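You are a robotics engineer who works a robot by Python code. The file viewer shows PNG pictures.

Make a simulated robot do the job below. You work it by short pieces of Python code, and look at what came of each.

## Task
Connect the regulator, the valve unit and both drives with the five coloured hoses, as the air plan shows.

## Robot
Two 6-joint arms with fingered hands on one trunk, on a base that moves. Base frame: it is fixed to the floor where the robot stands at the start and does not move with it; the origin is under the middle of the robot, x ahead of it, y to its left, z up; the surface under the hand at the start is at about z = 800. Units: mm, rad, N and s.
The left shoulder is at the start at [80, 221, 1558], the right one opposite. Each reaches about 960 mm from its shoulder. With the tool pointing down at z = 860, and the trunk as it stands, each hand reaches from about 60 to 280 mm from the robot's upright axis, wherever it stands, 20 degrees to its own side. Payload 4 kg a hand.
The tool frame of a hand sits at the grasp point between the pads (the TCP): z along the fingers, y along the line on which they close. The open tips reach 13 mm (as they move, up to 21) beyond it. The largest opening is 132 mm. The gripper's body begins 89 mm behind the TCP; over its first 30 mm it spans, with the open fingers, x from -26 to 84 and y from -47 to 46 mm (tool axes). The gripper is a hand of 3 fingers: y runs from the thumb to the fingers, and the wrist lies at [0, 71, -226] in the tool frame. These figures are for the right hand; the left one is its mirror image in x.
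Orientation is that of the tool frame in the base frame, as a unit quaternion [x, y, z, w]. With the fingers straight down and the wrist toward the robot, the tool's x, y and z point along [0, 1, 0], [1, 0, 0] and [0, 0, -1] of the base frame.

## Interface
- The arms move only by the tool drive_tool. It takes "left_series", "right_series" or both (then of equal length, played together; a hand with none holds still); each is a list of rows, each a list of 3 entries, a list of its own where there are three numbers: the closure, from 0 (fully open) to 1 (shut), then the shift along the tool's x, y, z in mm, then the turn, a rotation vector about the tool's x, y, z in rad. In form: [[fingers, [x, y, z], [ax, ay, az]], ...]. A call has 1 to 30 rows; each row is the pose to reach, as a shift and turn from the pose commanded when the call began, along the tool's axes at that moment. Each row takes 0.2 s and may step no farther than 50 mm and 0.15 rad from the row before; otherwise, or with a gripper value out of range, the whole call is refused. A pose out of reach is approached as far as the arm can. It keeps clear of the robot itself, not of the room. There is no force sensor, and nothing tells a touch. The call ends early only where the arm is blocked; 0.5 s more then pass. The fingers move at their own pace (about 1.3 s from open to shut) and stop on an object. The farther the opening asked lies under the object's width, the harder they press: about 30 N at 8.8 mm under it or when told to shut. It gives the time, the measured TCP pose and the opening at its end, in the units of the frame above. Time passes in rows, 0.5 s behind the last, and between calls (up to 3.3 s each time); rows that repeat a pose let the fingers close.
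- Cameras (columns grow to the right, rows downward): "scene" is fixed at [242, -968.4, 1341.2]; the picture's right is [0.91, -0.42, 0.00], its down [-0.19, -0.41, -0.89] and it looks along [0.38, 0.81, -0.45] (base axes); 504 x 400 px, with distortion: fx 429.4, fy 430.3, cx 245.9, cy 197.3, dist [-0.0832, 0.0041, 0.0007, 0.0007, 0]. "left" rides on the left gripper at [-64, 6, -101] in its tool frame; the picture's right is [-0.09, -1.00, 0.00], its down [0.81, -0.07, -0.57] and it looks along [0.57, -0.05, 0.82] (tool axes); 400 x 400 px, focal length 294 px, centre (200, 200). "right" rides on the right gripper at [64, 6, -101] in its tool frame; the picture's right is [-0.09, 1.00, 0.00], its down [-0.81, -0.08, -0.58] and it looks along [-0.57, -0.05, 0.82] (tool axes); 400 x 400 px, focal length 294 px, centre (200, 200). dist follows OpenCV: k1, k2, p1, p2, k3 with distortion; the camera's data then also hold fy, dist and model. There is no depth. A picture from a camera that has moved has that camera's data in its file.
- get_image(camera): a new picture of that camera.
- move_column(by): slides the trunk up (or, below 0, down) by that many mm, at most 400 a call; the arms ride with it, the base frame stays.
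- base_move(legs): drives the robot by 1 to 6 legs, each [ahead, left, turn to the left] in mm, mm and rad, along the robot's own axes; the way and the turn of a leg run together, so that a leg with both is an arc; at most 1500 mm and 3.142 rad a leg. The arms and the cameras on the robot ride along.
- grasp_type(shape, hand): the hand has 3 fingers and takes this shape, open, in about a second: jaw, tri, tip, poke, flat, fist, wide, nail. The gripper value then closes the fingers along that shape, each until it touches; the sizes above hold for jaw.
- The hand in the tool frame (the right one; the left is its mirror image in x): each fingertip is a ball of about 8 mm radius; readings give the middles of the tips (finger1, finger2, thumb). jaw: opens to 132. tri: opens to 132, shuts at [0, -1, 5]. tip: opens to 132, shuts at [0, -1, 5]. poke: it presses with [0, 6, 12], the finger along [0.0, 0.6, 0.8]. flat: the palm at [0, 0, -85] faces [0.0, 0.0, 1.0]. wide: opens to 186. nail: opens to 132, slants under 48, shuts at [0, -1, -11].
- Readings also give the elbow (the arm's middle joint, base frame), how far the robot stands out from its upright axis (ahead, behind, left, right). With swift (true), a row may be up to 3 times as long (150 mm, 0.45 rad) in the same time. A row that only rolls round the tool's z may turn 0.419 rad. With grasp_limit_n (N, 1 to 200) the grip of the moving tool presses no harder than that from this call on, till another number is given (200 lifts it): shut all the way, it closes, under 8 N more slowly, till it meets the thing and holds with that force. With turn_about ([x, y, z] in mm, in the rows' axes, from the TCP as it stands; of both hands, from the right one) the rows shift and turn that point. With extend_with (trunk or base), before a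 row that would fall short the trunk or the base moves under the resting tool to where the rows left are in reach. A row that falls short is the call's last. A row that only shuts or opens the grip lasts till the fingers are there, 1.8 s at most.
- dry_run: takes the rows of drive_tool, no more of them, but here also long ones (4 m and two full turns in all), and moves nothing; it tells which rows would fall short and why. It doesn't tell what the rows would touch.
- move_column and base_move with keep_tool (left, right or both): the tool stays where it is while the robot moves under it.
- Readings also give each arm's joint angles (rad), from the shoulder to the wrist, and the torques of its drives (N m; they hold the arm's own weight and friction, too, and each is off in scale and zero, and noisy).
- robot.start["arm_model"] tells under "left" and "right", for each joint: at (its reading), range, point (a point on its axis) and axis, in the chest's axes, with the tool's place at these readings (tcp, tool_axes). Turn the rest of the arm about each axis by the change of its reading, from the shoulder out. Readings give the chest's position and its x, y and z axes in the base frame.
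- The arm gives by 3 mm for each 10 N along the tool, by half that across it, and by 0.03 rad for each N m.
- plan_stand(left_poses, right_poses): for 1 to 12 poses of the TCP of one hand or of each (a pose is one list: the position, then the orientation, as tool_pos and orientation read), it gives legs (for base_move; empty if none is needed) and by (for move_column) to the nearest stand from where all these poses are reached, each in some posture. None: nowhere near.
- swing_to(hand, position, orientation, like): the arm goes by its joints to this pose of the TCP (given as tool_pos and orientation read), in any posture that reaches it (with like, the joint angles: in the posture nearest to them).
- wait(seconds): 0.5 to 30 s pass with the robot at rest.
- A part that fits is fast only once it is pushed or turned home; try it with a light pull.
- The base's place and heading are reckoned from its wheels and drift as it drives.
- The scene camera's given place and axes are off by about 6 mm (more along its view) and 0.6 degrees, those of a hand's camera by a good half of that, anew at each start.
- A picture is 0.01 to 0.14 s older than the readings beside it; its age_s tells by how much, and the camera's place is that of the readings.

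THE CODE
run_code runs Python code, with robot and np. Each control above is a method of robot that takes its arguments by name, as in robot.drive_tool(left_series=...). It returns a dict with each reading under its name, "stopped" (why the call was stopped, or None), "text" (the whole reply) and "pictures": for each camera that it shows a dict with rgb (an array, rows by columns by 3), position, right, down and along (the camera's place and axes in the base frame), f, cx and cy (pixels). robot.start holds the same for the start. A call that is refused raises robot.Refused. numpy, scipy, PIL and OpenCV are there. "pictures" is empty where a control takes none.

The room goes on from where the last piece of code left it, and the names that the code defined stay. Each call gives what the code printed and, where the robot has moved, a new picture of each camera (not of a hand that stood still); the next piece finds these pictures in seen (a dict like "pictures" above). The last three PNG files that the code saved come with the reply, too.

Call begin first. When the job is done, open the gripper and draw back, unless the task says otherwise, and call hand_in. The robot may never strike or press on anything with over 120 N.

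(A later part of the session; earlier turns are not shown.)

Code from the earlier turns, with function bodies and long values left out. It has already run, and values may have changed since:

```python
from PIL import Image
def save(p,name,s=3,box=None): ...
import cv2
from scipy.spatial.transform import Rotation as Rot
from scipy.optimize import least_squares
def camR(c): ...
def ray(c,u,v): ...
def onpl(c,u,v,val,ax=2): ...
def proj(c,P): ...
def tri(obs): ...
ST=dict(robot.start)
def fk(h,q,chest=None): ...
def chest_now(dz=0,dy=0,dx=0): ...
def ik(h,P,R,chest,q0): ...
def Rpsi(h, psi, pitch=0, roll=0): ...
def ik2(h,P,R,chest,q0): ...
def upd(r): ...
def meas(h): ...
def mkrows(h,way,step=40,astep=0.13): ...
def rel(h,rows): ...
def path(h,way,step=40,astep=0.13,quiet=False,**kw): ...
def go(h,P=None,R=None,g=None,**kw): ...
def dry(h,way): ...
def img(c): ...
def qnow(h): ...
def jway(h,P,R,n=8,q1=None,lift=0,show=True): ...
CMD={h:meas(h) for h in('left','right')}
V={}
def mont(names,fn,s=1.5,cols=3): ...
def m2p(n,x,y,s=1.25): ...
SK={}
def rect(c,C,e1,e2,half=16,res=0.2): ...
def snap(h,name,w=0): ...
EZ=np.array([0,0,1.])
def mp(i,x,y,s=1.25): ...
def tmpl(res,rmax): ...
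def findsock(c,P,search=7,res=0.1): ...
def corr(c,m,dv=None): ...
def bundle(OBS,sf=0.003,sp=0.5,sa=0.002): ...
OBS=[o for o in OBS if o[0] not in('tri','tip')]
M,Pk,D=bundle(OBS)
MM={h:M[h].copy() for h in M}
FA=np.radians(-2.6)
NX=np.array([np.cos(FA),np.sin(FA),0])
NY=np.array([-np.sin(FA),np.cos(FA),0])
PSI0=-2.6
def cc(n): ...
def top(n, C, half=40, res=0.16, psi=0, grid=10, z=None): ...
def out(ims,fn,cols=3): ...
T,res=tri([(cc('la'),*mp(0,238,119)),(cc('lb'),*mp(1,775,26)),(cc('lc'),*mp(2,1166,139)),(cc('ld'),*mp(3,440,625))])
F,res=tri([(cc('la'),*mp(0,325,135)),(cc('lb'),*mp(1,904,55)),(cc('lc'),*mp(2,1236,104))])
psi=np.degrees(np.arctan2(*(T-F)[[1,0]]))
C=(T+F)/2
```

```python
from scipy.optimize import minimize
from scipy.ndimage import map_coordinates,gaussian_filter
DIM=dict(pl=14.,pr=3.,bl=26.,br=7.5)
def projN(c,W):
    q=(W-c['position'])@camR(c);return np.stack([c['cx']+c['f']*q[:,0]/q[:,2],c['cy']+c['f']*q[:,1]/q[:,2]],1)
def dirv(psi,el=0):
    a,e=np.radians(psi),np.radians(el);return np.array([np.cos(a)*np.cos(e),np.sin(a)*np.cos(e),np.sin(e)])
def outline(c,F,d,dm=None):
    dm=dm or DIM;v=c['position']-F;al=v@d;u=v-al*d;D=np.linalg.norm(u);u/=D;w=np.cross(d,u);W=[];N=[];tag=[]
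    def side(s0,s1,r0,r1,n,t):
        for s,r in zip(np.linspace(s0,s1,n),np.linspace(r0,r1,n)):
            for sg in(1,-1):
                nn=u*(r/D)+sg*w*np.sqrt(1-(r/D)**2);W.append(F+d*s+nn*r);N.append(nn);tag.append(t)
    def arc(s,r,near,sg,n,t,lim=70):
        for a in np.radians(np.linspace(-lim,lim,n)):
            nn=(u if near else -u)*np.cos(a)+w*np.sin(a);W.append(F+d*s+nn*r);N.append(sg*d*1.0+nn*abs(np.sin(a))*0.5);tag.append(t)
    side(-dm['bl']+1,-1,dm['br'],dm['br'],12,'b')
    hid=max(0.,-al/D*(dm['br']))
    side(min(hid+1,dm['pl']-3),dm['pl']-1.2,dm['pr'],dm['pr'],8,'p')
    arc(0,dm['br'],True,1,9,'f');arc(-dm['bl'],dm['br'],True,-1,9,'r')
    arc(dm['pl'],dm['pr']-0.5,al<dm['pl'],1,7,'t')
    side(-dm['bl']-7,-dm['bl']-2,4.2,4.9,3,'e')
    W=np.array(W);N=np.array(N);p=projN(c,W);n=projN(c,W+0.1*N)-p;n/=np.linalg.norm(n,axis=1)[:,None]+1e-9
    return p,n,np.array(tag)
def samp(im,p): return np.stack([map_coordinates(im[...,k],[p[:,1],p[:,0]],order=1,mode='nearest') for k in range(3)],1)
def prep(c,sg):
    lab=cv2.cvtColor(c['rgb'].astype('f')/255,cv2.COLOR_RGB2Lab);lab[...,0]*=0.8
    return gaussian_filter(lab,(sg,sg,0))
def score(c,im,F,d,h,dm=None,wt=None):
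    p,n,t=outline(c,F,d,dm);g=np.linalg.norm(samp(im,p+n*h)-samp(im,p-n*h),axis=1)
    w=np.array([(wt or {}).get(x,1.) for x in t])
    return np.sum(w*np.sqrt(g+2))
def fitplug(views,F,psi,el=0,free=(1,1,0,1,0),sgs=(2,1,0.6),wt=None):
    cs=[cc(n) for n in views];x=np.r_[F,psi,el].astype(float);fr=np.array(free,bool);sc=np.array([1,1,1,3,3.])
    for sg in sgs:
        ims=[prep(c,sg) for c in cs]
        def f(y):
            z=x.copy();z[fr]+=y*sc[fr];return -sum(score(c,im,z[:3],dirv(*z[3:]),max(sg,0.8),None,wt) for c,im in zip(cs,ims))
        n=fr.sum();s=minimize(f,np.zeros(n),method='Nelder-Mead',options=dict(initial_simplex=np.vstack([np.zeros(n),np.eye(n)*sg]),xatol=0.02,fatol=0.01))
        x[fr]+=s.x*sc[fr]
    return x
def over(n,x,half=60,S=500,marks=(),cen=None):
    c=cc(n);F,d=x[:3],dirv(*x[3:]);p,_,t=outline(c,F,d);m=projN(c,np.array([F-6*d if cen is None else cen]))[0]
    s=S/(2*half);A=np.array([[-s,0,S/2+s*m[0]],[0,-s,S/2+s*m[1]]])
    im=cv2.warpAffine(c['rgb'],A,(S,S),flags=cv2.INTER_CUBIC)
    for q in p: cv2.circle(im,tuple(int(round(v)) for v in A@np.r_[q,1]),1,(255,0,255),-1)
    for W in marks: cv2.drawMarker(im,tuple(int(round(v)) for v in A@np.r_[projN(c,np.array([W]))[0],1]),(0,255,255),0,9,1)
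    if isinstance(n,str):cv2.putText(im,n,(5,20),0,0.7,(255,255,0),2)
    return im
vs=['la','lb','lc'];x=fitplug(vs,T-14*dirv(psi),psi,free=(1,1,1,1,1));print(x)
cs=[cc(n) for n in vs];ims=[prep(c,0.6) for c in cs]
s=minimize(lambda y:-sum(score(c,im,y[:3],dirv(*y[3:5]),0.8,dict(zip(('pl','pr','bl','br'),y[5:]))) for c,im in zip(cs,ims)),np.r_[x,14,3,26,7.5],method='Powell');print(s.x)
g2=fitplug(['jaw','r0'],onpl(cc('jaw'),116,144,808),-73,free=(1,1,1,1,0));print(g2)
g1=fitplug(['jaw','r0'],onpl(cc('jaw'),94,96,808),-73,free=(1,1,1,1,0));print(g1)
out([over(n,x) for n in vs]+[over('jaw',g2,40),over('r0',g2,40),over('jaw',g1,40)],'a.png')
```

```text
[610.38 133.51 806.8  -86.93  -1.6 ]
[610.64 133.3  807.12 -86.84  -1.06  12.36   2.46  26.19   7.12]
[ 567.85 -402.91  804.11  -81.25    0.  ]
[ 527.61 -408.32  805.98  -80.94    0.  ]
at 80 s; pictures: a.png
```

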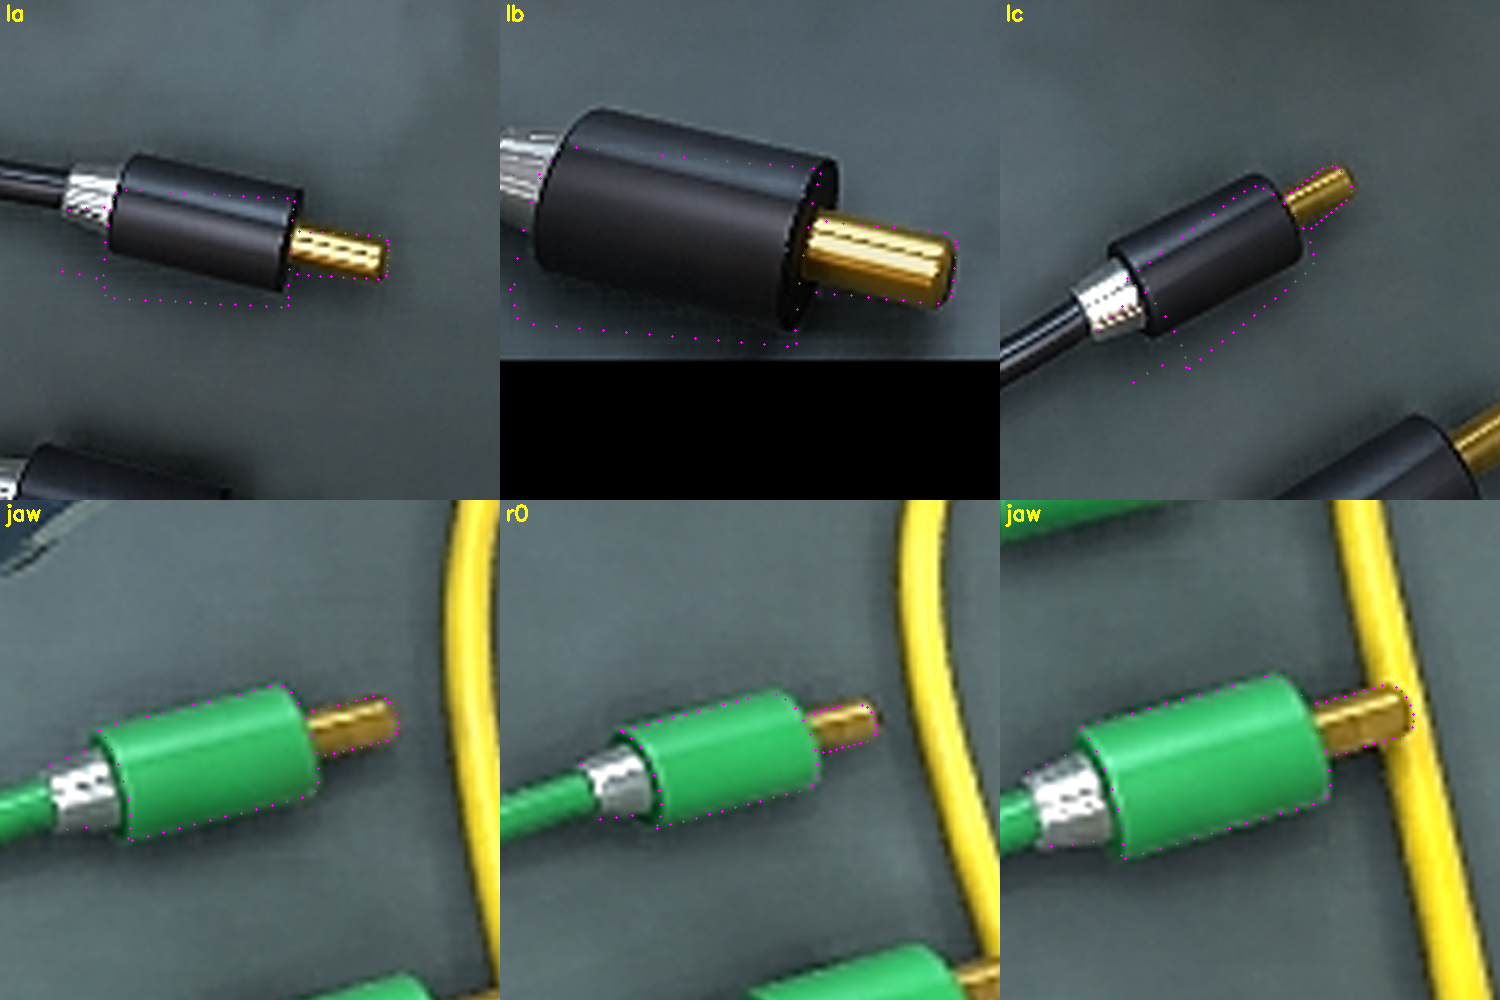

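```python
def prep(c,sg):
    f=c['rgb'].astype('f');lab=cv2.cvtColor(f/255,cv2.COLOR_RGB2Lab);lab[...,0]=25*np.log(f.mean(2)+8)
    return gaussian_filter(lab,(sg,sg,0))
x=fitplug(vs,np.array([610.9,134.3,808.5]),-96,free=(1,1,1,1,1),sgs=(0.8,0.6));print(x)
ims=[prep(c,0.6) for c in cs]
s=minimize(lambda y:-sum(score(c,im,y[:3],dirv(*y[3:5]),0.8,dict(zip(('pl','pr','bl','br'),y[5:]))) for c,im in zip(cs,ims)),np.r_[x,14,3,26,7.5],method='Nelder-Mead',options=dict(initial_simplex=np.r_[x,14,3,26,7.5]+np.vstack([np.zeros(9),np.eye(9)*0.3]),maxfev=1500));print(s.x)
out([over(n,x) for n in vs],'a.png')
for dz in(60,30,0,-30):
    for a in((-81,0,0),(-81,0,10),(-81,0,-10)):
        print(dz,a,ik2('right',np.array([563,-383,812]),Rpsi('right',*a),chest_now(dz),np.array([0.2,0.3,0,1.2,0,-1.9,0])),ik2('right',np.array([524,-388,812]),Rpsi('right',*a),chest_now(dz),np.array([0.2,0.3,0,1.2,0,-1.9,0]))[1])
print(ST['chest position'])
```

```text
[611.92 133.75 806.89 -98.32   1.99]
[611.97 133.84 807.36 -98.03   2.92  14.43   2.1   25.81   7.43]
60 (-81, 0, 0) (array([ 0.26,  0.78,  0.  ,  0.25, -0.27, -1.65, -0.35]), np.float64(8.442765081995324)) 1.5493944223797784e-12
60 (-81, 0, 10) (array([ 0.29,  0.54,  0.  ,  0.7 , -0.22, -1.72, -0.43]), np.float64(2.626840042187285e-13)) 4.2780330954882435e-13
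60 (-81, 0, -10) (array([ 0.24,  0.78,  0.  ,  0.25, -0.31, -1.73, -0.34]), np.float64(32.82954761708056)) 13.923974514377592
30 (-81, 0, 0) (array([ 0.26,  0.71,  0.  ,  0.47, -0.28, -1.82, -0.4 ]), np.float64(4.309265773145701e-13)) 2.625086548048221e-13
30 (-81, 0, 10) (array([ 0.29,  0.49,  0.  ,  0.88, -0.23, -1.85, -0.46]), np.float64(2.610013516242858e-13)) 3.232013103192484e-13
30 (-81, 0, -10) (array([ 0.24,  0.82,  0.  ,  0.25, -0.31, -1.81, -0.35]), np.float64(20.796064112438753)) 1.592292162695916
0 (-81, 0, 0) (array([ 0.26,  0.62,  0.  ,  0.72, -0.29, -1.98, -0.45]), np.float64(1.649178697586958e-13)) 15.716181454749927
0 (-81, 0, 10) (array([ 0.29,  0.46,  0.  ,  1.02, -0.24, -1.95, -0.49]), np.float64(6.94948761424941e-12)) 4.4515383580939547e-13
0 (-81, 0, -10) (array([ 0.24,  0.86,  0.  ,  0.25, -0.32, -1.89, -0.37]), np.float64(9.48385070618292)) 7.1731986094597335
-30 (-81, 0, 0) (array([ 0.27,  0.68,  0.  ,  0.67, -0.3 , -2.01, -0.47]), np.float64(17.477326611607737)) 38.62374092430775
-30 (-81, 0, 10) (array([ 0.3 ,  0.44,  0.  ,  1.13, -0.25, -2.01, -0.52]), np.float64(9.14545926744026)) 19.20631466682156
-30 (-81, 0, -10) (array([ 0.24,  0.84,  0.  ,  0.35, -0.33, -2.01, -0.4 ]), np.float64(0.11831368542703234)) 21.030243834052644
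[3.2, -2.4, 1433.1]
at 80 s; pictures: a.png
```

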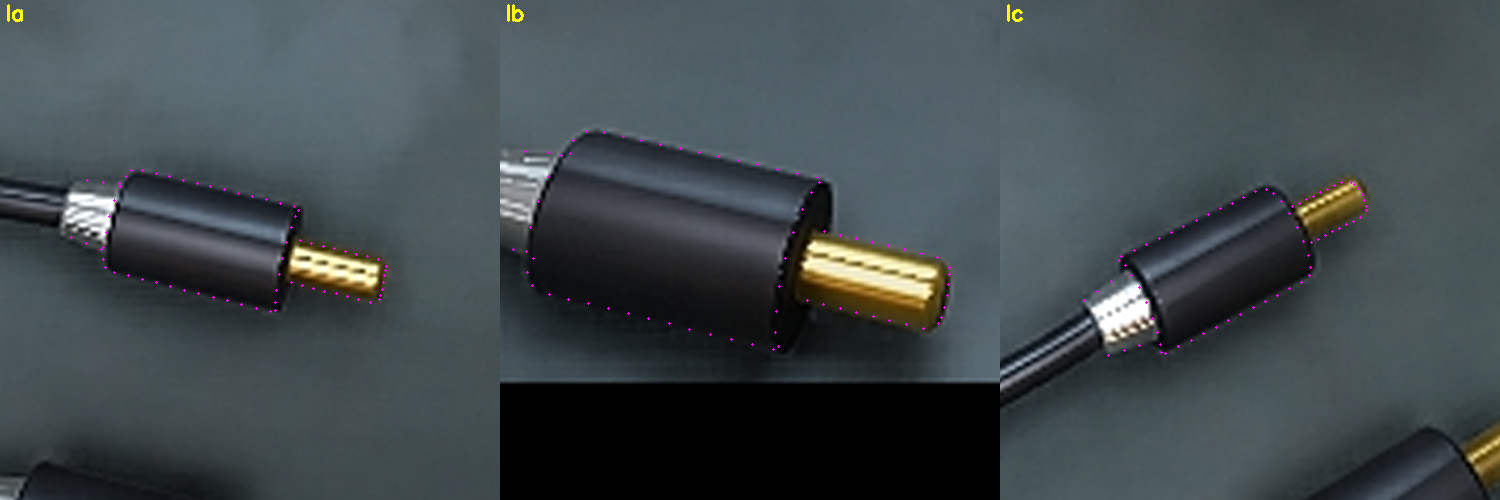

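```python
def column(by,keep=None):
    kw={'keep_tool':keep} if keep else {}
    r=upd(robot.move_column(by=by,**kw))
    for h in CMD: CMD[h]=meas(h)
    print('chest',ST['chest position'],r['stopped'],[meas(h)[0] for h in CMD])
def gfor(w): return 1-w/132.
path('left',jway('left',[540,220,950],Rpsi('left',-10,15),show=False))
column(35)
ZP=807.5
def gpose(h,x,back=20.5,dz=0,pitch=0,roll=0):
    P=x[:3]-dirv(x[3])*back;P[2]=813.5+dz;return P,Rpsi(h,x[3],pitch,roll)
g2=fitplug(['jaw','r0'],np.r_[g2[:2],ZP],g2[3]);print(g2)
P,R=gpose('right',g2,dz=30,roll=5)
go('right',g=gfor(28),quiet=True)
w=jway('right',P,R,q1=np.array([0.26,0.7,0,0.6,-0.28,-1.85,-0.4]),lift=15);dry('right',w)
```

```text
left at [539.8 220.2 949.1] err [-0.2  0.2 -0.9] deg [ 0.   -0.24  0.16] open 132.0 q [-0.15  0.07  0.    1.93 -0.7  -1.68 -1.68]
chest [4.4, -1.1, 1465.7] None [array([538.9, 218.2, 984.9]), array([ 531.6, -518.6,  965. ])]
[ 566.65 -401.43  807.5   -81.01    0.  ]
q target [ 0.28  0.53  0.    0.89 -0.27 -1.98 -0.47] e 0.0
[[ 548.94  563.31  574.27  581.35  584.11  582.16  575.27  563.45]
 [-493.22 -470.11 -449.57 -431.66 -416.2  -402.9  -391.36 -381.19]
 [ 950.53  937.4   924.15  909.79  893.96  876.93  859.63  843.5 ]]
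every row is in reach
right fingertips at the last pose, as now bent (base frame): [[583.0, -365.0, 842.0], [587.0, -389.0, 842.0], [541.0, -384.0, 839.0]]
at 86 s; pictures: scene, right, left
```

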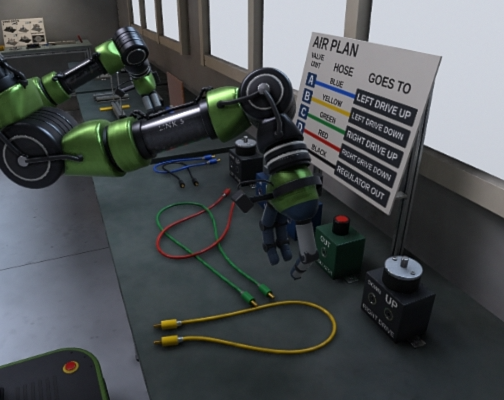

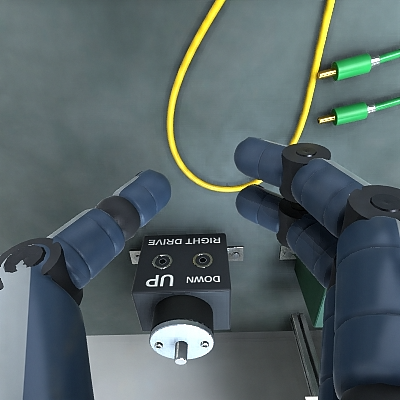

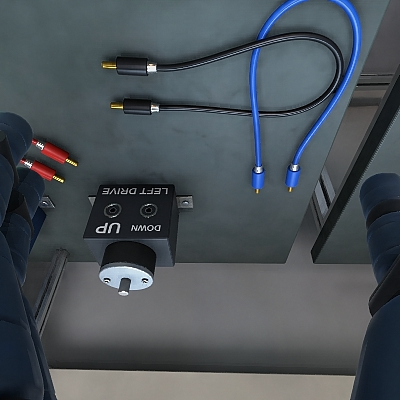

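```python
snap('right','g_a');snap('left','l1')
P,R=gpose('right',g2,dz=22,roll=3)
w=jway('right',P,R,q1=np.array([0.26,0.7,0,0.6,-0.28,-1.85,-0.4]),lift=15,show=False)
path('right',w);snap('right','g_b',0.5)
x=fitplug(['g_a','g_b','jaw'],g2[:3],g2[3],free=(1,1,1,1,1));print(x)
x1=fitplug(['g_b'],g2[:3],g2[3]);print(x1)
out([over('g_a',x,40),over('g_b',x),over('g_b',x1)],'a.png')
```

```text
right at [ 563.  -380.5  836.7] err [-0.45  0.69  1.2 ] deg [-0.05 -0.26 -0.14] open 29.2 q [ 0.27  0.55  0.    0.84 -0.27 -1.97 -0.46]
[ 566.08 -401.84  806.4   -81.14    0.63]
[ 565.68 -400.74  807.5   -81.23    0.  ]
at 91 s; pictures: scene, right, a.png
```

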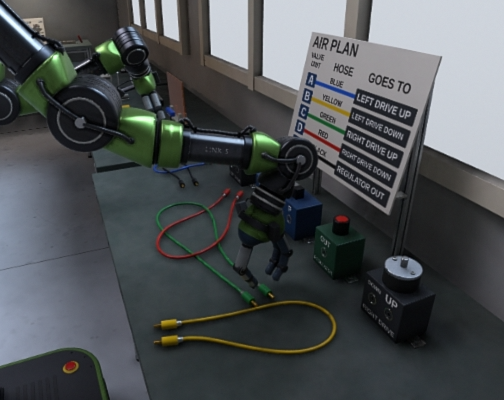

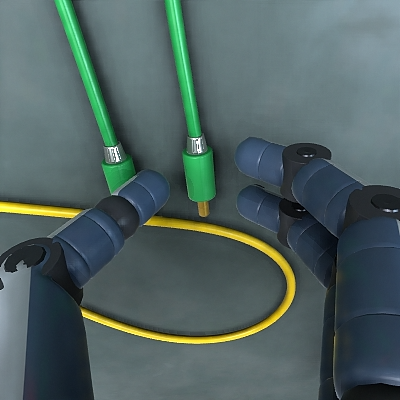

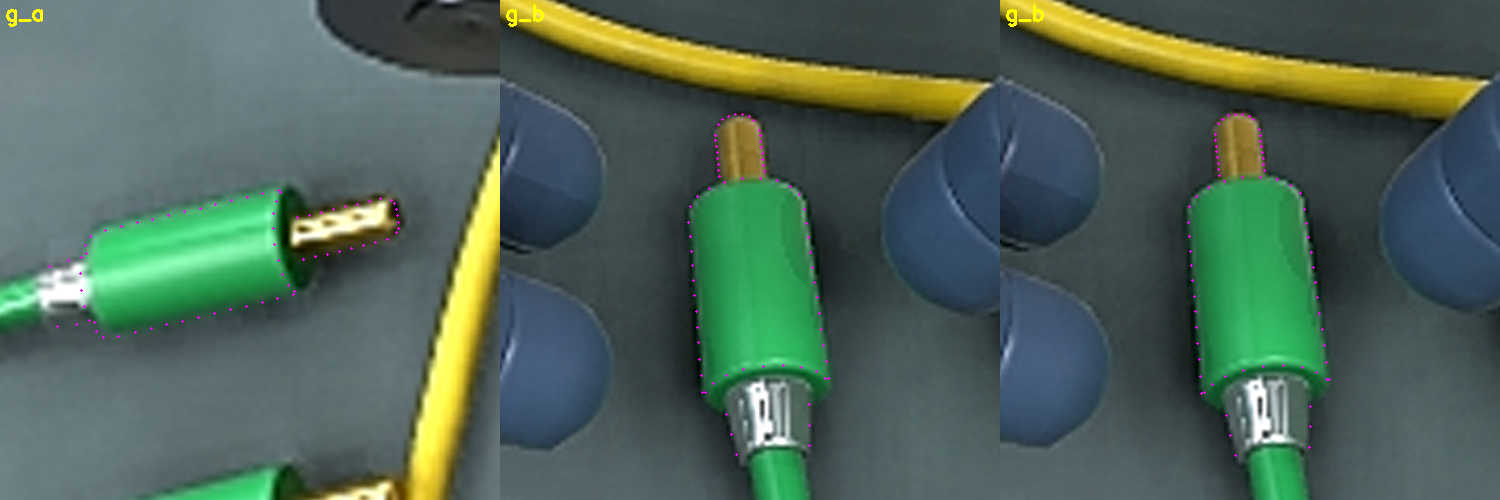

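```python
def exact(h,P,R=None,tol=0.5,it=3,step=40,quiet=False,carry=True):
    # bring the measured pose to P,R ; CMD keeps the offset that the arm's sag needs
    P=np.array(P,float);p,r=meas(h);R=CMD[h][1] if R is None else R
    off=CMD[h][0]-p if carry and np.linalg.norm(P-p)<45 else np.zeros(3)
    off=np.clip(off,-3,3)
    ok=go(h,P+off,R,quiet=True,step=step)
    for i in range(it):
        if not ok:break
        e=P-meas(h)[0]
        if np.abs(e).max()<tol:break
        if np.linalg.norm(CMD[h][0]+e-P)>7: print('large offset',CMD[h][0]+e-P);break
        ok=go(h,CMD[h][0]+e*0.9,R,quiet=True)
    p,r=meas(h)
    if not quiet:print(h,'at',p,'err',p-P,'deg',np.degrees(Rot.from_matrix(r@R.T).as_rotvec()),'cmdoff',CMD[h][0]-P,'open',ST[h+'_opening'])
    return ok
go('right',g=gfor(24),quiet=True)
g2=np.r_[565.9,-401.3,807,-81.2,0]
P,R=gpose('right',g2,dz=4);exact('right',P,R,step=10)
P,R=gpose('right',g2,dz=0);exact('right',P,R,it=1)
snap('right','g_c');x=fitplug(['g_c'],g2[:3],g2[3]);print(x,ST['right_fingertips'])
x2=fitplug(['g_c'],g2[:3],g2[3],free=(1,1,1,1,0));print(x2)
out([over('g_c',x,80),over('g_c',x2,80)],'a.png',2)
```

```text
right at [ 562.9 -380.5  817.9] err [0.14 0.54 0.4 ] deg [ 0.26 -0.22 -0.36] cmdoff [ 0.89  0.92 -0.4 ] open 23.7
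right at [ 563.9 -380.6  814.2] err [1.14 0.44 0.7 ] deg [ 0.26 -0.22 -0.36] cmdoff [-0.45 -0.2  -1.52] open 24.0
[ 566.56 -403.6   807.    -81.18    0.  ] [[12.1, 19.8, 5.0], [-11.7, 19.7, 5.0], [-0.3, -21.4, 3.7]]
[ 566.42 -401.93  808.98  -81.21    0.  ]
at 96 s; pictures: scene, right, a.png
```

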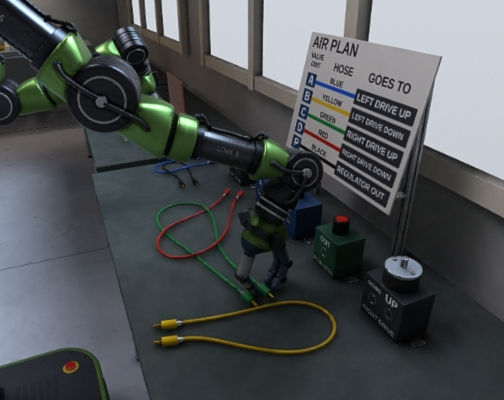

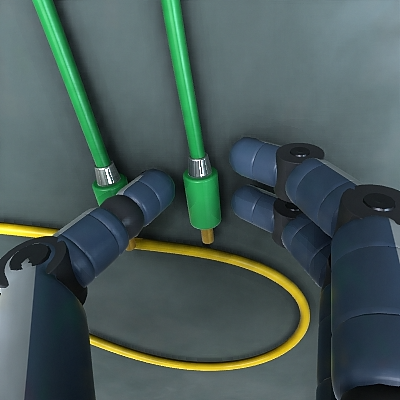

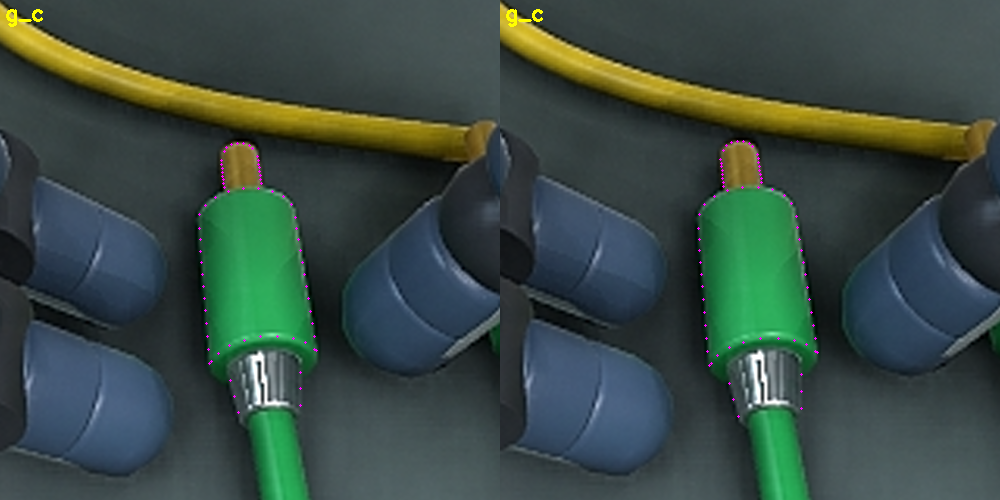

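```python
CN={}
for h in('left','right'):
    cs_=[c for n,c in V.items() if c['h']==h and (n[0] in 'rl' and len(n)==2 and n[1].isalpha())]
    CN[h]=(np.mean([c['tR'].T@(c['position']-c['tp']) for c in cs_],0),Rot.from_matrix(np.array([c['tR'].T@camR(c) for c in cs_])).mean().as_matrix())
    print(h,CN[h][0],np.std([c['tR'].T@(c['position']-c['tp']) for c in cs_],0))
def toolof(n):
    c=V[n];R=camR(c)@CN[c['h']][1].T;return c['position']-R@CN[c['h']][0],R
def intool(n,x):
    p,R=toolof(n);return R.T@(x[:3]-p),R.T@dirv(*x[3:])
def balls(n,tips,im,x,half,S=500):
    c=cc(n);p,R=toolof(n);m=projN(c,np.array([x[:3]-6*dirv(*x[3:])]))[0];s=S/(2*half);A=np.array([[-s,0,S/2+s*m[0]],[0,-s,S/2+s*m[1]]])
    for t in tips:
        W=p+R@t;v=W-c['position'];v/=np.linalg.norm(v);a=np.cross(v,[0,0,1]);a/=np.linalg.norm(a);b=np.cross(v,a)
        for th in np.linspace(0,6.28,30):
            cv2.circle(im,tuple(int(round(u)) for u in A@np.r_[projN(c,np.array([W+8*(a*np.cos(th)+b*np.sin(th))]))[0],1]),1,(255,255,0),-1)
    return im
tips0=ST['right_fingertips']
print(toolof('g_c')[0],V['g_c']['tp'],intool('g_c',x2))
go('right',g=1.0,grasp_limit_n=20);go('right',quiet=True);print(ST['right_fingertips'])
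snap('right','g_d');x=fitplug(['g_d'],x2[:3],x2[3],free=(1,1,1,1,0));print(x,intool('g_d',x))
out([balls('g_c',tips0,over('g_c',x2,80),x2,80),balls('g_d',ST['right_fingertips'],over('g_d',x,80),x,80)],'a.png',2)
```

```text
left [ -64.81    6.61 -101.6 ] [0.53 1.14 0.92]
right [  63.88    5.85 -100.71] [0.56 0.79 0.71]
[ 563.77 -380.88  815.57] [ 563.9 -380.6  814.2] (array([-21.23,  -0.49,   6.53]), array([-1.  ,  0.01, -0.  ]))
right at [ 563.6 -380.6  814.8] err [1.28 0.64 2.82] deg [ 0.26 -0.22 -0.36] open 7.9 q [ 0.27  0.66  0.    0.56 -0.27 -1.87 -0.41]
[[11.8, 11.0, 5.0], [-12.7, 13.1, 5.1], [-0.8, -11.9, 3.4]]
[ 566.28 -404.92  806.22  -84.96    0.  ] (array([-23.66,  -0.81,   9.02]), array([-1.  , -0.06, -0.  ]))
at 97 s; pictures: scene, right, a.png
```

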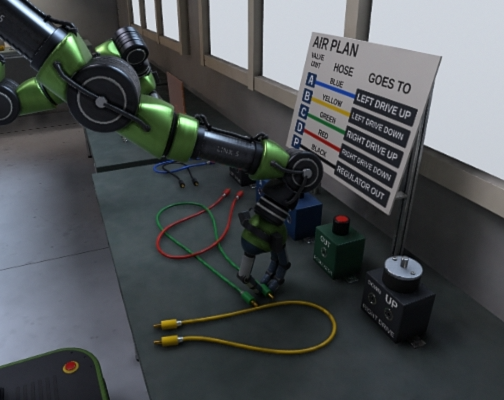

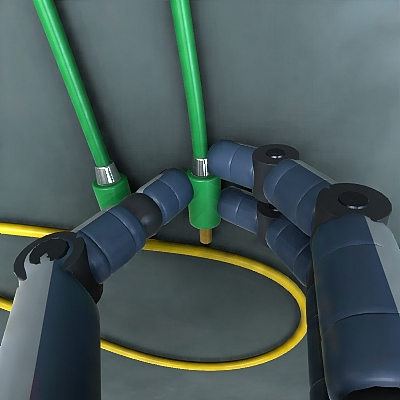

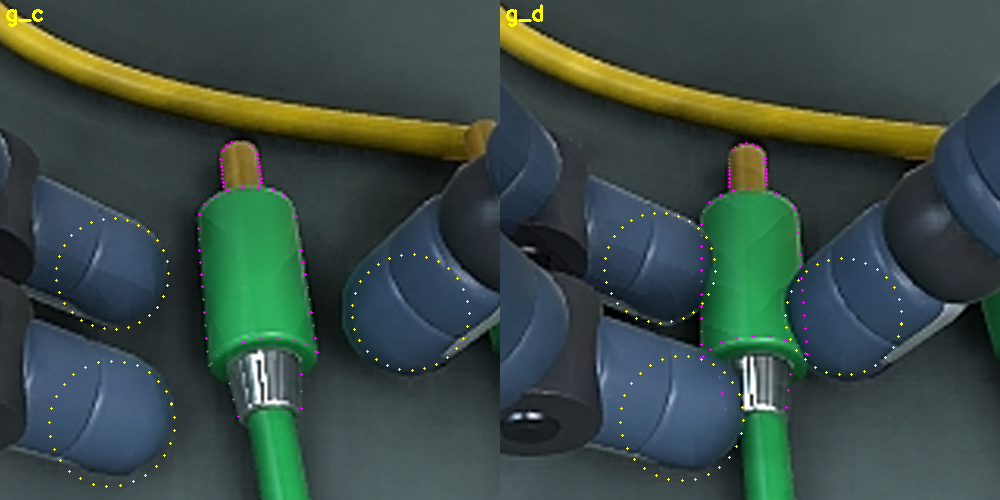

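```python
go('right',CMD['right'][0]+[0,0,25],step=8);print(ST['right_fingertips'])
snap('right','g_e',0.5);p,R=toolof('g_e');F=p+R@[-23,-0.8,8]
x=fitplug(['g_e'],F,-85,free=(1,1,1,1,0));print(x,intool('g_e',x))
out([balls('g_e',ST['right_fingertips'],over('g_e',x,80),x,80)],'a.png',1)
```

```text
right at [ 561.5 -378.7  837.8] err [-0.82  2.54  0.82] deg [ 0.26 -0.22 -0.36] open 9.2 q [ 0.27  0.6   0.    0.75 -0.28 -1.99 -0.45]
[[11.8, 11.0, 5.0], [-12.7, 13.1, 5.1], [-0.8, -11.9, 3.4]]
[ 565.35 -401.15  830.89  -85.13    0.  ] (array([-21.43,  -0.36,   7.08]), array([-1.  , -0.06, -0.  ]))
at 99 s; pictures: scene, right, a.png
```

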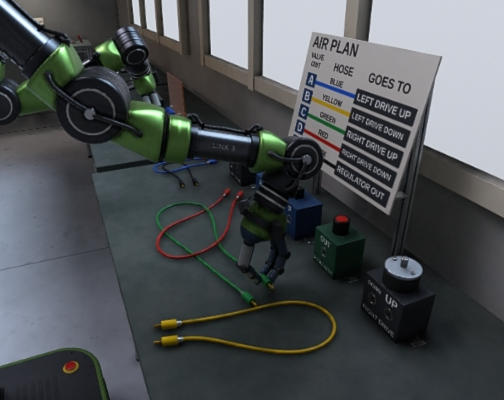

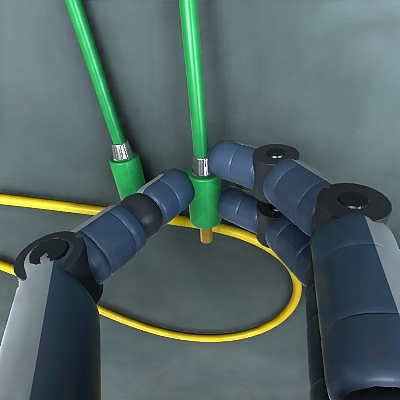

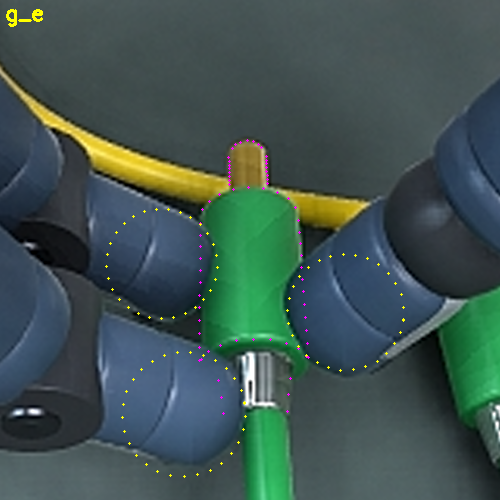

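```python
w=jway('right',[630,-330,875],Rpsi('right',1),lift=15)
path('right',w,step=25)
go('right',[640,-200,865],Rpsi('right',1),step=25)
snap('right','g_f',0.5);p,R=toolof('g_f');F=p+R@[-21.5,-0.4,7]
x=fitplug(['g_f'],F,-3,free=(1,1,1,1,0));print(x,intool('g_f',x),ST['right_fingertips'])
out([balls('g_f',ST['right_fingertips'],over('g_f',x,80),x,80)],'a.png',1)
save(snap('scene','s'),'b.png',4,(100,120,420,380))
```

```text
q target [ 0.07  0.5   0.    1.03 -0.7  -1.48 -1.61] e 0.0
[[ 576.96  589.55  600.07  608.66  615.56  621.13  625.79  630.  ]
 [-372.79 -364.18 -355.79 -348.06 -341.35 -335.98 -332.17 -330.  ]
 [ 843.88  851.17  857.89  863.4   867.46  870.27  872.47  875.  ]]
right at [ 629.5 -329.9  876.7] err [-0.5  0.1  1.7] deg [ 0.11  0.   -0.43] open 9.2 q [ 0.07  0.48  0.    1.07 -0.7  -1.5  -1.62]
right at [ 639.9 -197.7  869. ] err [-0.1  2.3  4. ] deg [-0.   -0.   -0.43] open 9.2 q [-0.16  0.55  0.    0.93 -0.69 -1.6  -1.39]
[ 677.62 -199.81  842.26   -5.04    0.  ] (array([-38.51,  -1.38,  25.75]), array([-1. , -0.1, -0. ])) [[11.8, 11.0, 5.0], [-12.7, 13.1, 5.1], [-0.8, -11.9, 3.4]]
at 106 s; pictures: scene, right, a.png, b.png
```

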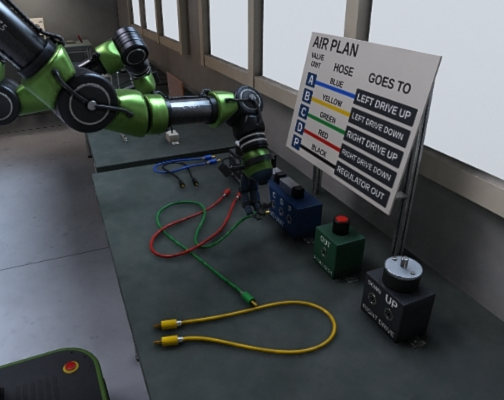

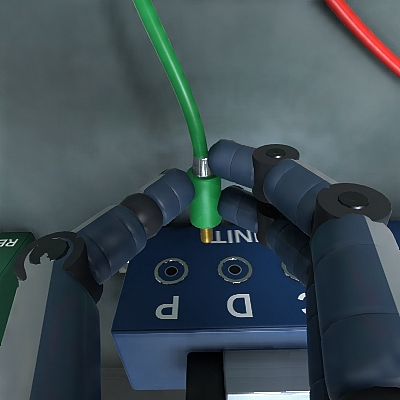

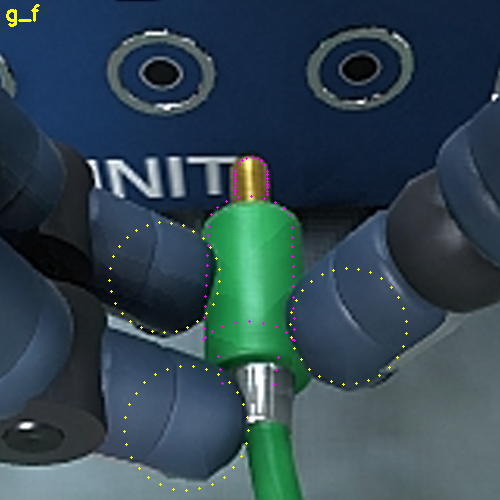

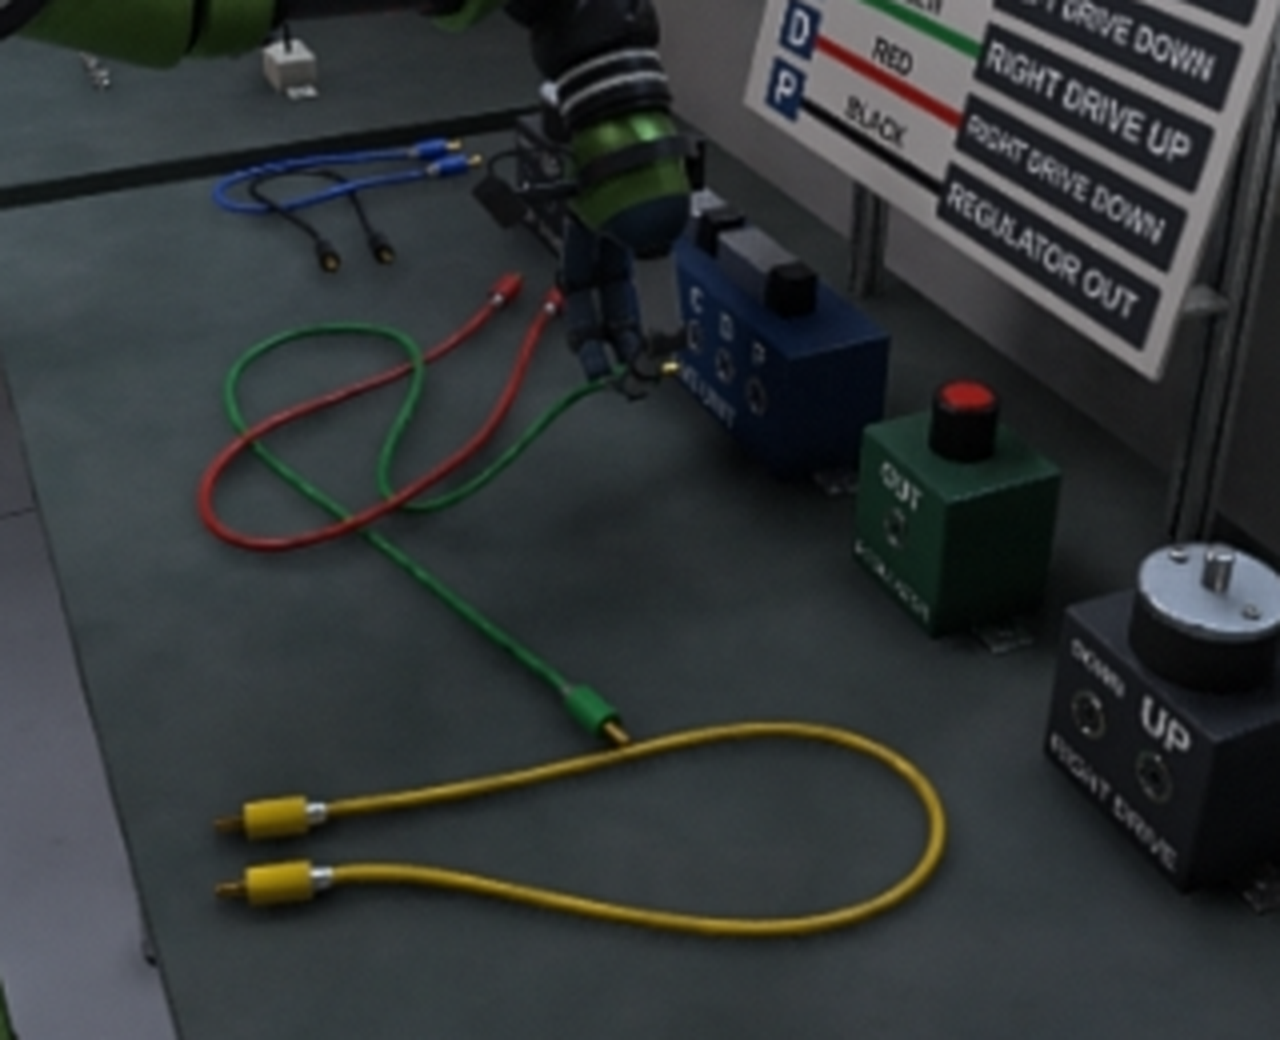

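```python
def campose(h,P,R): return np.array(P)+R@CN[h][0],(R@CN[h][1])[:,2]
for dz in(0,-60,-110):
  for P,a in(([620,-10,880],(-60,30,0)),([640,0,880],(-75,35,0)),([640,10,880],(-85,35,0)),([640,10,880],(-85,35,20))):
    R=Rpsi('left',*a);q,e=ik2('left',np.array(P),R,chest_now(dz),qnow('left'));print(dz,P,a,q,'%.1f'%e,campose('left',P,R)[0],'wrist',fk('left',q,chest_now(dz))[2][5])
  q,e=ik2('right',np.array([697,-144,853]),Rpsi('right',1),chest_now(dz),qnow('right'));print('right',q,e,fk('right',q,chest_now(dz))[2][5])
```

```text
0 [620, -10, 880] (-60, 30, 0) [-0.38  0.21  0.    1.39 -0.37 -0.82 -1.9 ] 0.0 [560.81  79.3  935.59] wrist [ 502.39   52.31 1075.46]
0 [640, 0, 880] (-75, 35, 0) [-0.24  0.26  0.    1.28  0.12 -0.65 -2.47] 0.0 [604.79 105.86 926.06] wrist [ 538.23  106.68 1064.89]
0 [640, 10, 880] (-85, 35, 0) [-0.18  0.3   0.    1.22  0.41 -0.7  -2.84] 0.0 [623.71 120.37 926.06] wrist [ 558.3   132.74 1064.89]
0 [640, 10, 880] (-85, 35, 20) [-0.23  0.15  0.    1.33  0.44 -0.34 -3.  ] 5.2 [608.42 119.03 921.02] wrist [ 497.73  121.78 1032.69]
right [-0.23  0.9   0.    0.25 -0.7  -1.33 -1.12] 16.022352175566574 [ 674.04  -80.56 1085.62]
-60 [620, -10, 880] (-60, 30, 0) [-0.38  0.21  0.    1.56 -0.33 -0.98 -1.98] 0.0 [560.81  79.3  935.59] wrist [ 502.39   52.31 1075.46]
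-60 [640, 0, 880] (-75, 35, 0) [-0.24  0.25  0.    1.47  0.1  -0.83 -2.44] 0.0 [604.79 105.86 926.06] wrist [ 538.23  106.68 1064.89]
-60 [640, 10, 880] (-85, 35, 0) [-0.18  0.29  0.    1.41  0.34 -0.87 -2.75] 0.0 [623.71 120.37 926.06] wrist [ 558.3   132.74 1064.89]
-60 [640, 10, 880] (-85, 35, 20) [-0.22  0.13  0.    1.52  0.37 -0.5  -2.93] 0.0 [608.42 119.03 921.02] wrist [ 499.56  127.61 1029.56]
right [-0.24  0.87  0.    0.48 -0.68 -1.53 -1.26] 4.579532581794563e-13 [ 695.8   -73.27 1078.59]
-110 [620, -10, 880] (-60, 30, 0) [-0.38  0.23  0.    1.68 -0.3  -1.11 -2.03] 0.0 [560.81  79.3  935.59] wrist [ 502.39   52.31 1075.46]
-110 [640, 0, 880] (-75, 35, 0) [-0.24  0.27  0.    1.59  0.09 -0.97 -2.42] 0.0 [604.79 105.86 926.06] wrist [ 538.23  106.68 1064.89]
-110 [640, 10, 880] (-85, 35, 0) [-0.18  0.3   0.    1.54  0.31 -1.   -2.7 ] 0.0 [623.71 120.37 926.06] wrist [ 558.3   132.74 1064.89]
-110 [640, 10, 880] (-85, 35, 20) [-0.22  0.14  0.    1.66  0.3  -0.63 -2.84] 0.0 [608.42 119.03 921.02] wrist [ 499.56  127.6  1029.56]
right [-0.24  0.79  0.    0.77 -0.69 -1.7  -1.4 ] 8.919022686125274e-12 [ 695.8   -73.27 1078.59]
at 106 s; pictures: none, as the robot has not moved
```

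```python
column(-80,'right')
go('left',g=0.45,quiet=True)
path('left',jway('left',[640,0,885],Rpsi('left',-75,35),lift=20))
def aim(h,k,gap,xt,dt,pitch=None):
    # tool pose that puts the plug's body front 'gap' before socket k ; xt,dt: plug front and direction in the tool
    R=Rpsi(h,PSI0);d=R@dt
    ax=np.cross(d,NX);R=Rot.from_rotvec(ax/ (np.linalg.norm(ax)+1e-12)*np.arcsin(np.linalg.norm(ax))).as_matrix()@R
    return SK[k]-NX*gap-R@xt,R
xt=np.array([-21.5,-0.4,7.1]);dt=np.array([-1,-0.065,0]);dt/=np.linalg.norm(dt)
P,R=aim('right','C',30,xt,dt);exact('right',P,R,step=20)
snap('right','g_g',0.5);snap('left','g_h')
save(V['g_h'],'a.png',3)
```

```text
chest [3.6, 0.1, 1385.9] None [array([540.2, 220.8, 904.1]), array([ 640.2, -199.6,  868.5])]
q target [-0.24  0.26  0.    1.53  0.09 -0.9  -2.43] e 0.0
[[556.19 570.57 583.65 595.75 607.15 618.14 629.01 640.  ]
 [192.6  163.95 135.17 106.56  78.43  51.07  24.81   0.  ]
 [901.96 900.68 899.35 897.38 894.56 891.11 887.64 885.  ]]
left at [639.1   0.6 886.6] err [-0.9  0.6  1.6] deg [ 0.29  0.24 -0.32] open 73.7 q [-0.24  0.24  0.    1.56  0.09 -0.92 -2.44]
right at [ 665.3 -144.4  852.6] err [-1.05 -1.05 -0.56] deg [ 0.12 -0.11 -0.09] cmdoff [ 1.75 -1.11  0.25] open 9.2
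at 116 s; pictures: scene, right, left, a.png
```

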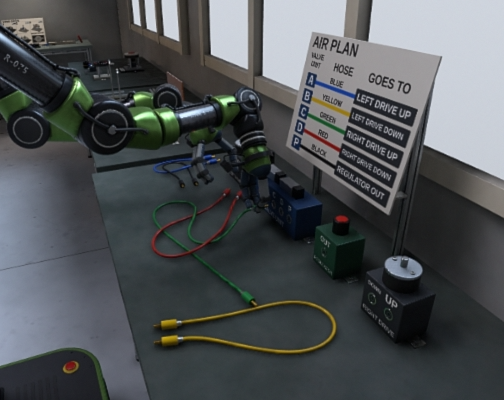

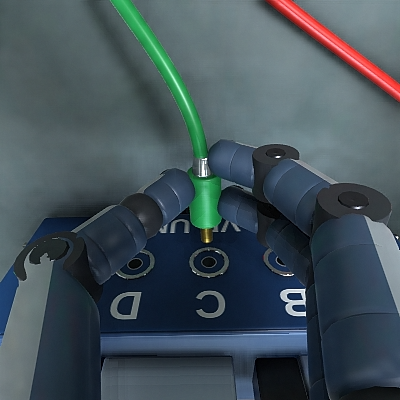

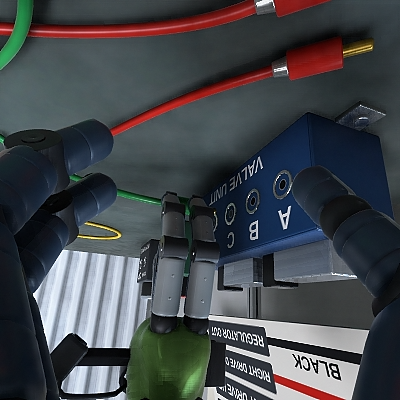

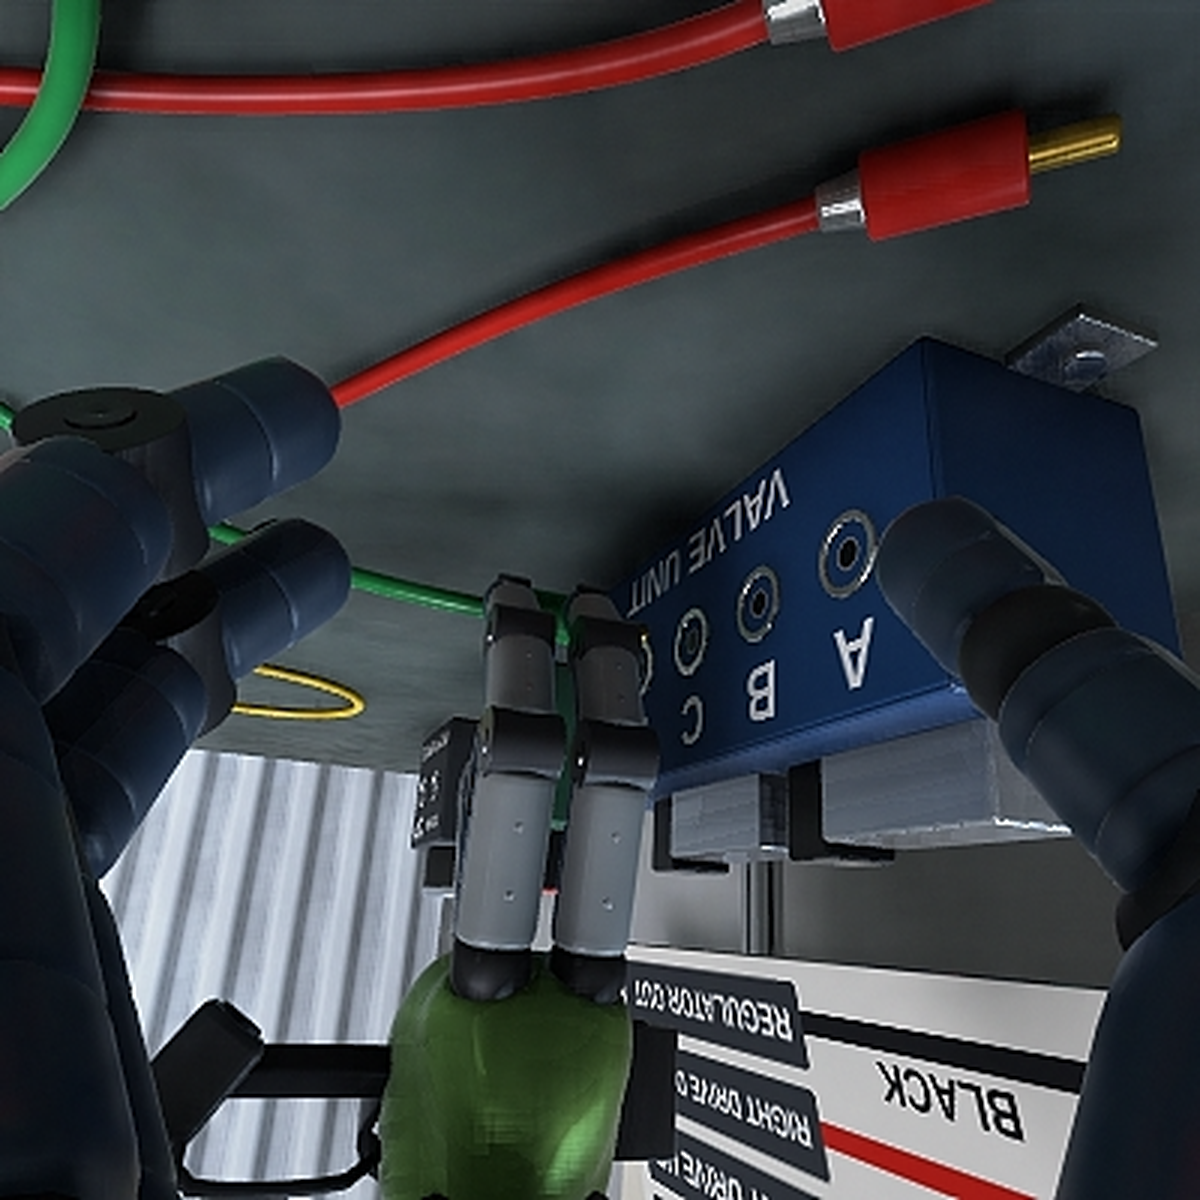

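```python
go('left',[668,0,892],Rpsi('left',-82,35),step=20)
snap('left','g_h',0.5);snap('right','g_g')
p,R=toolof('g_g');x0=np.r_[p+R@xt,PSI0,0]
for n in('g_g','g_h'):
    for k in 'ABCD':
        C,uv,s1,s2=findsock(cc(n),SK[k],4);print(n,k,(C-SK[k]).round(1),'%.2f %.2f'%(s1,s2))
print(x0)
out([over('g_g',x0,60,750,marks=[SK['C']]),over('g_h',x0,30,750,marks=[SK['C']])],'a.png',2)
```

```text
left at [667.1  -0.  892.6] err [-0.9 -0.   0.6] deg [-0.22 -0.1   0.1 ] open 73.7 q [-0.21  0.35  0.    1.43  0.25 -0.91 -2.63]
g_g A [0.2 3.7 2.5] 0.05 0.03
g_g B [0.  0.2 0. ] 0.40 0.42
g_g C [0.  0.2 0. ] 0.72 0.82
g_g D [0. 0. 0.] 0.69 0.80
g_h A [0.  0.3 0.8] 0.69 0.88
g_h B [-0.  -0.1  0.7] 0.60 0.74
g_h C [-0.  -0.6  0.5] 0.51 0.09
g_h D [-0.2 -4.7 -1.5] 0.45 0.02
[ 687.86 -144.46  846.87   -2.6     0.  ]
at 118 s; pictures: scene, left, a.png
```

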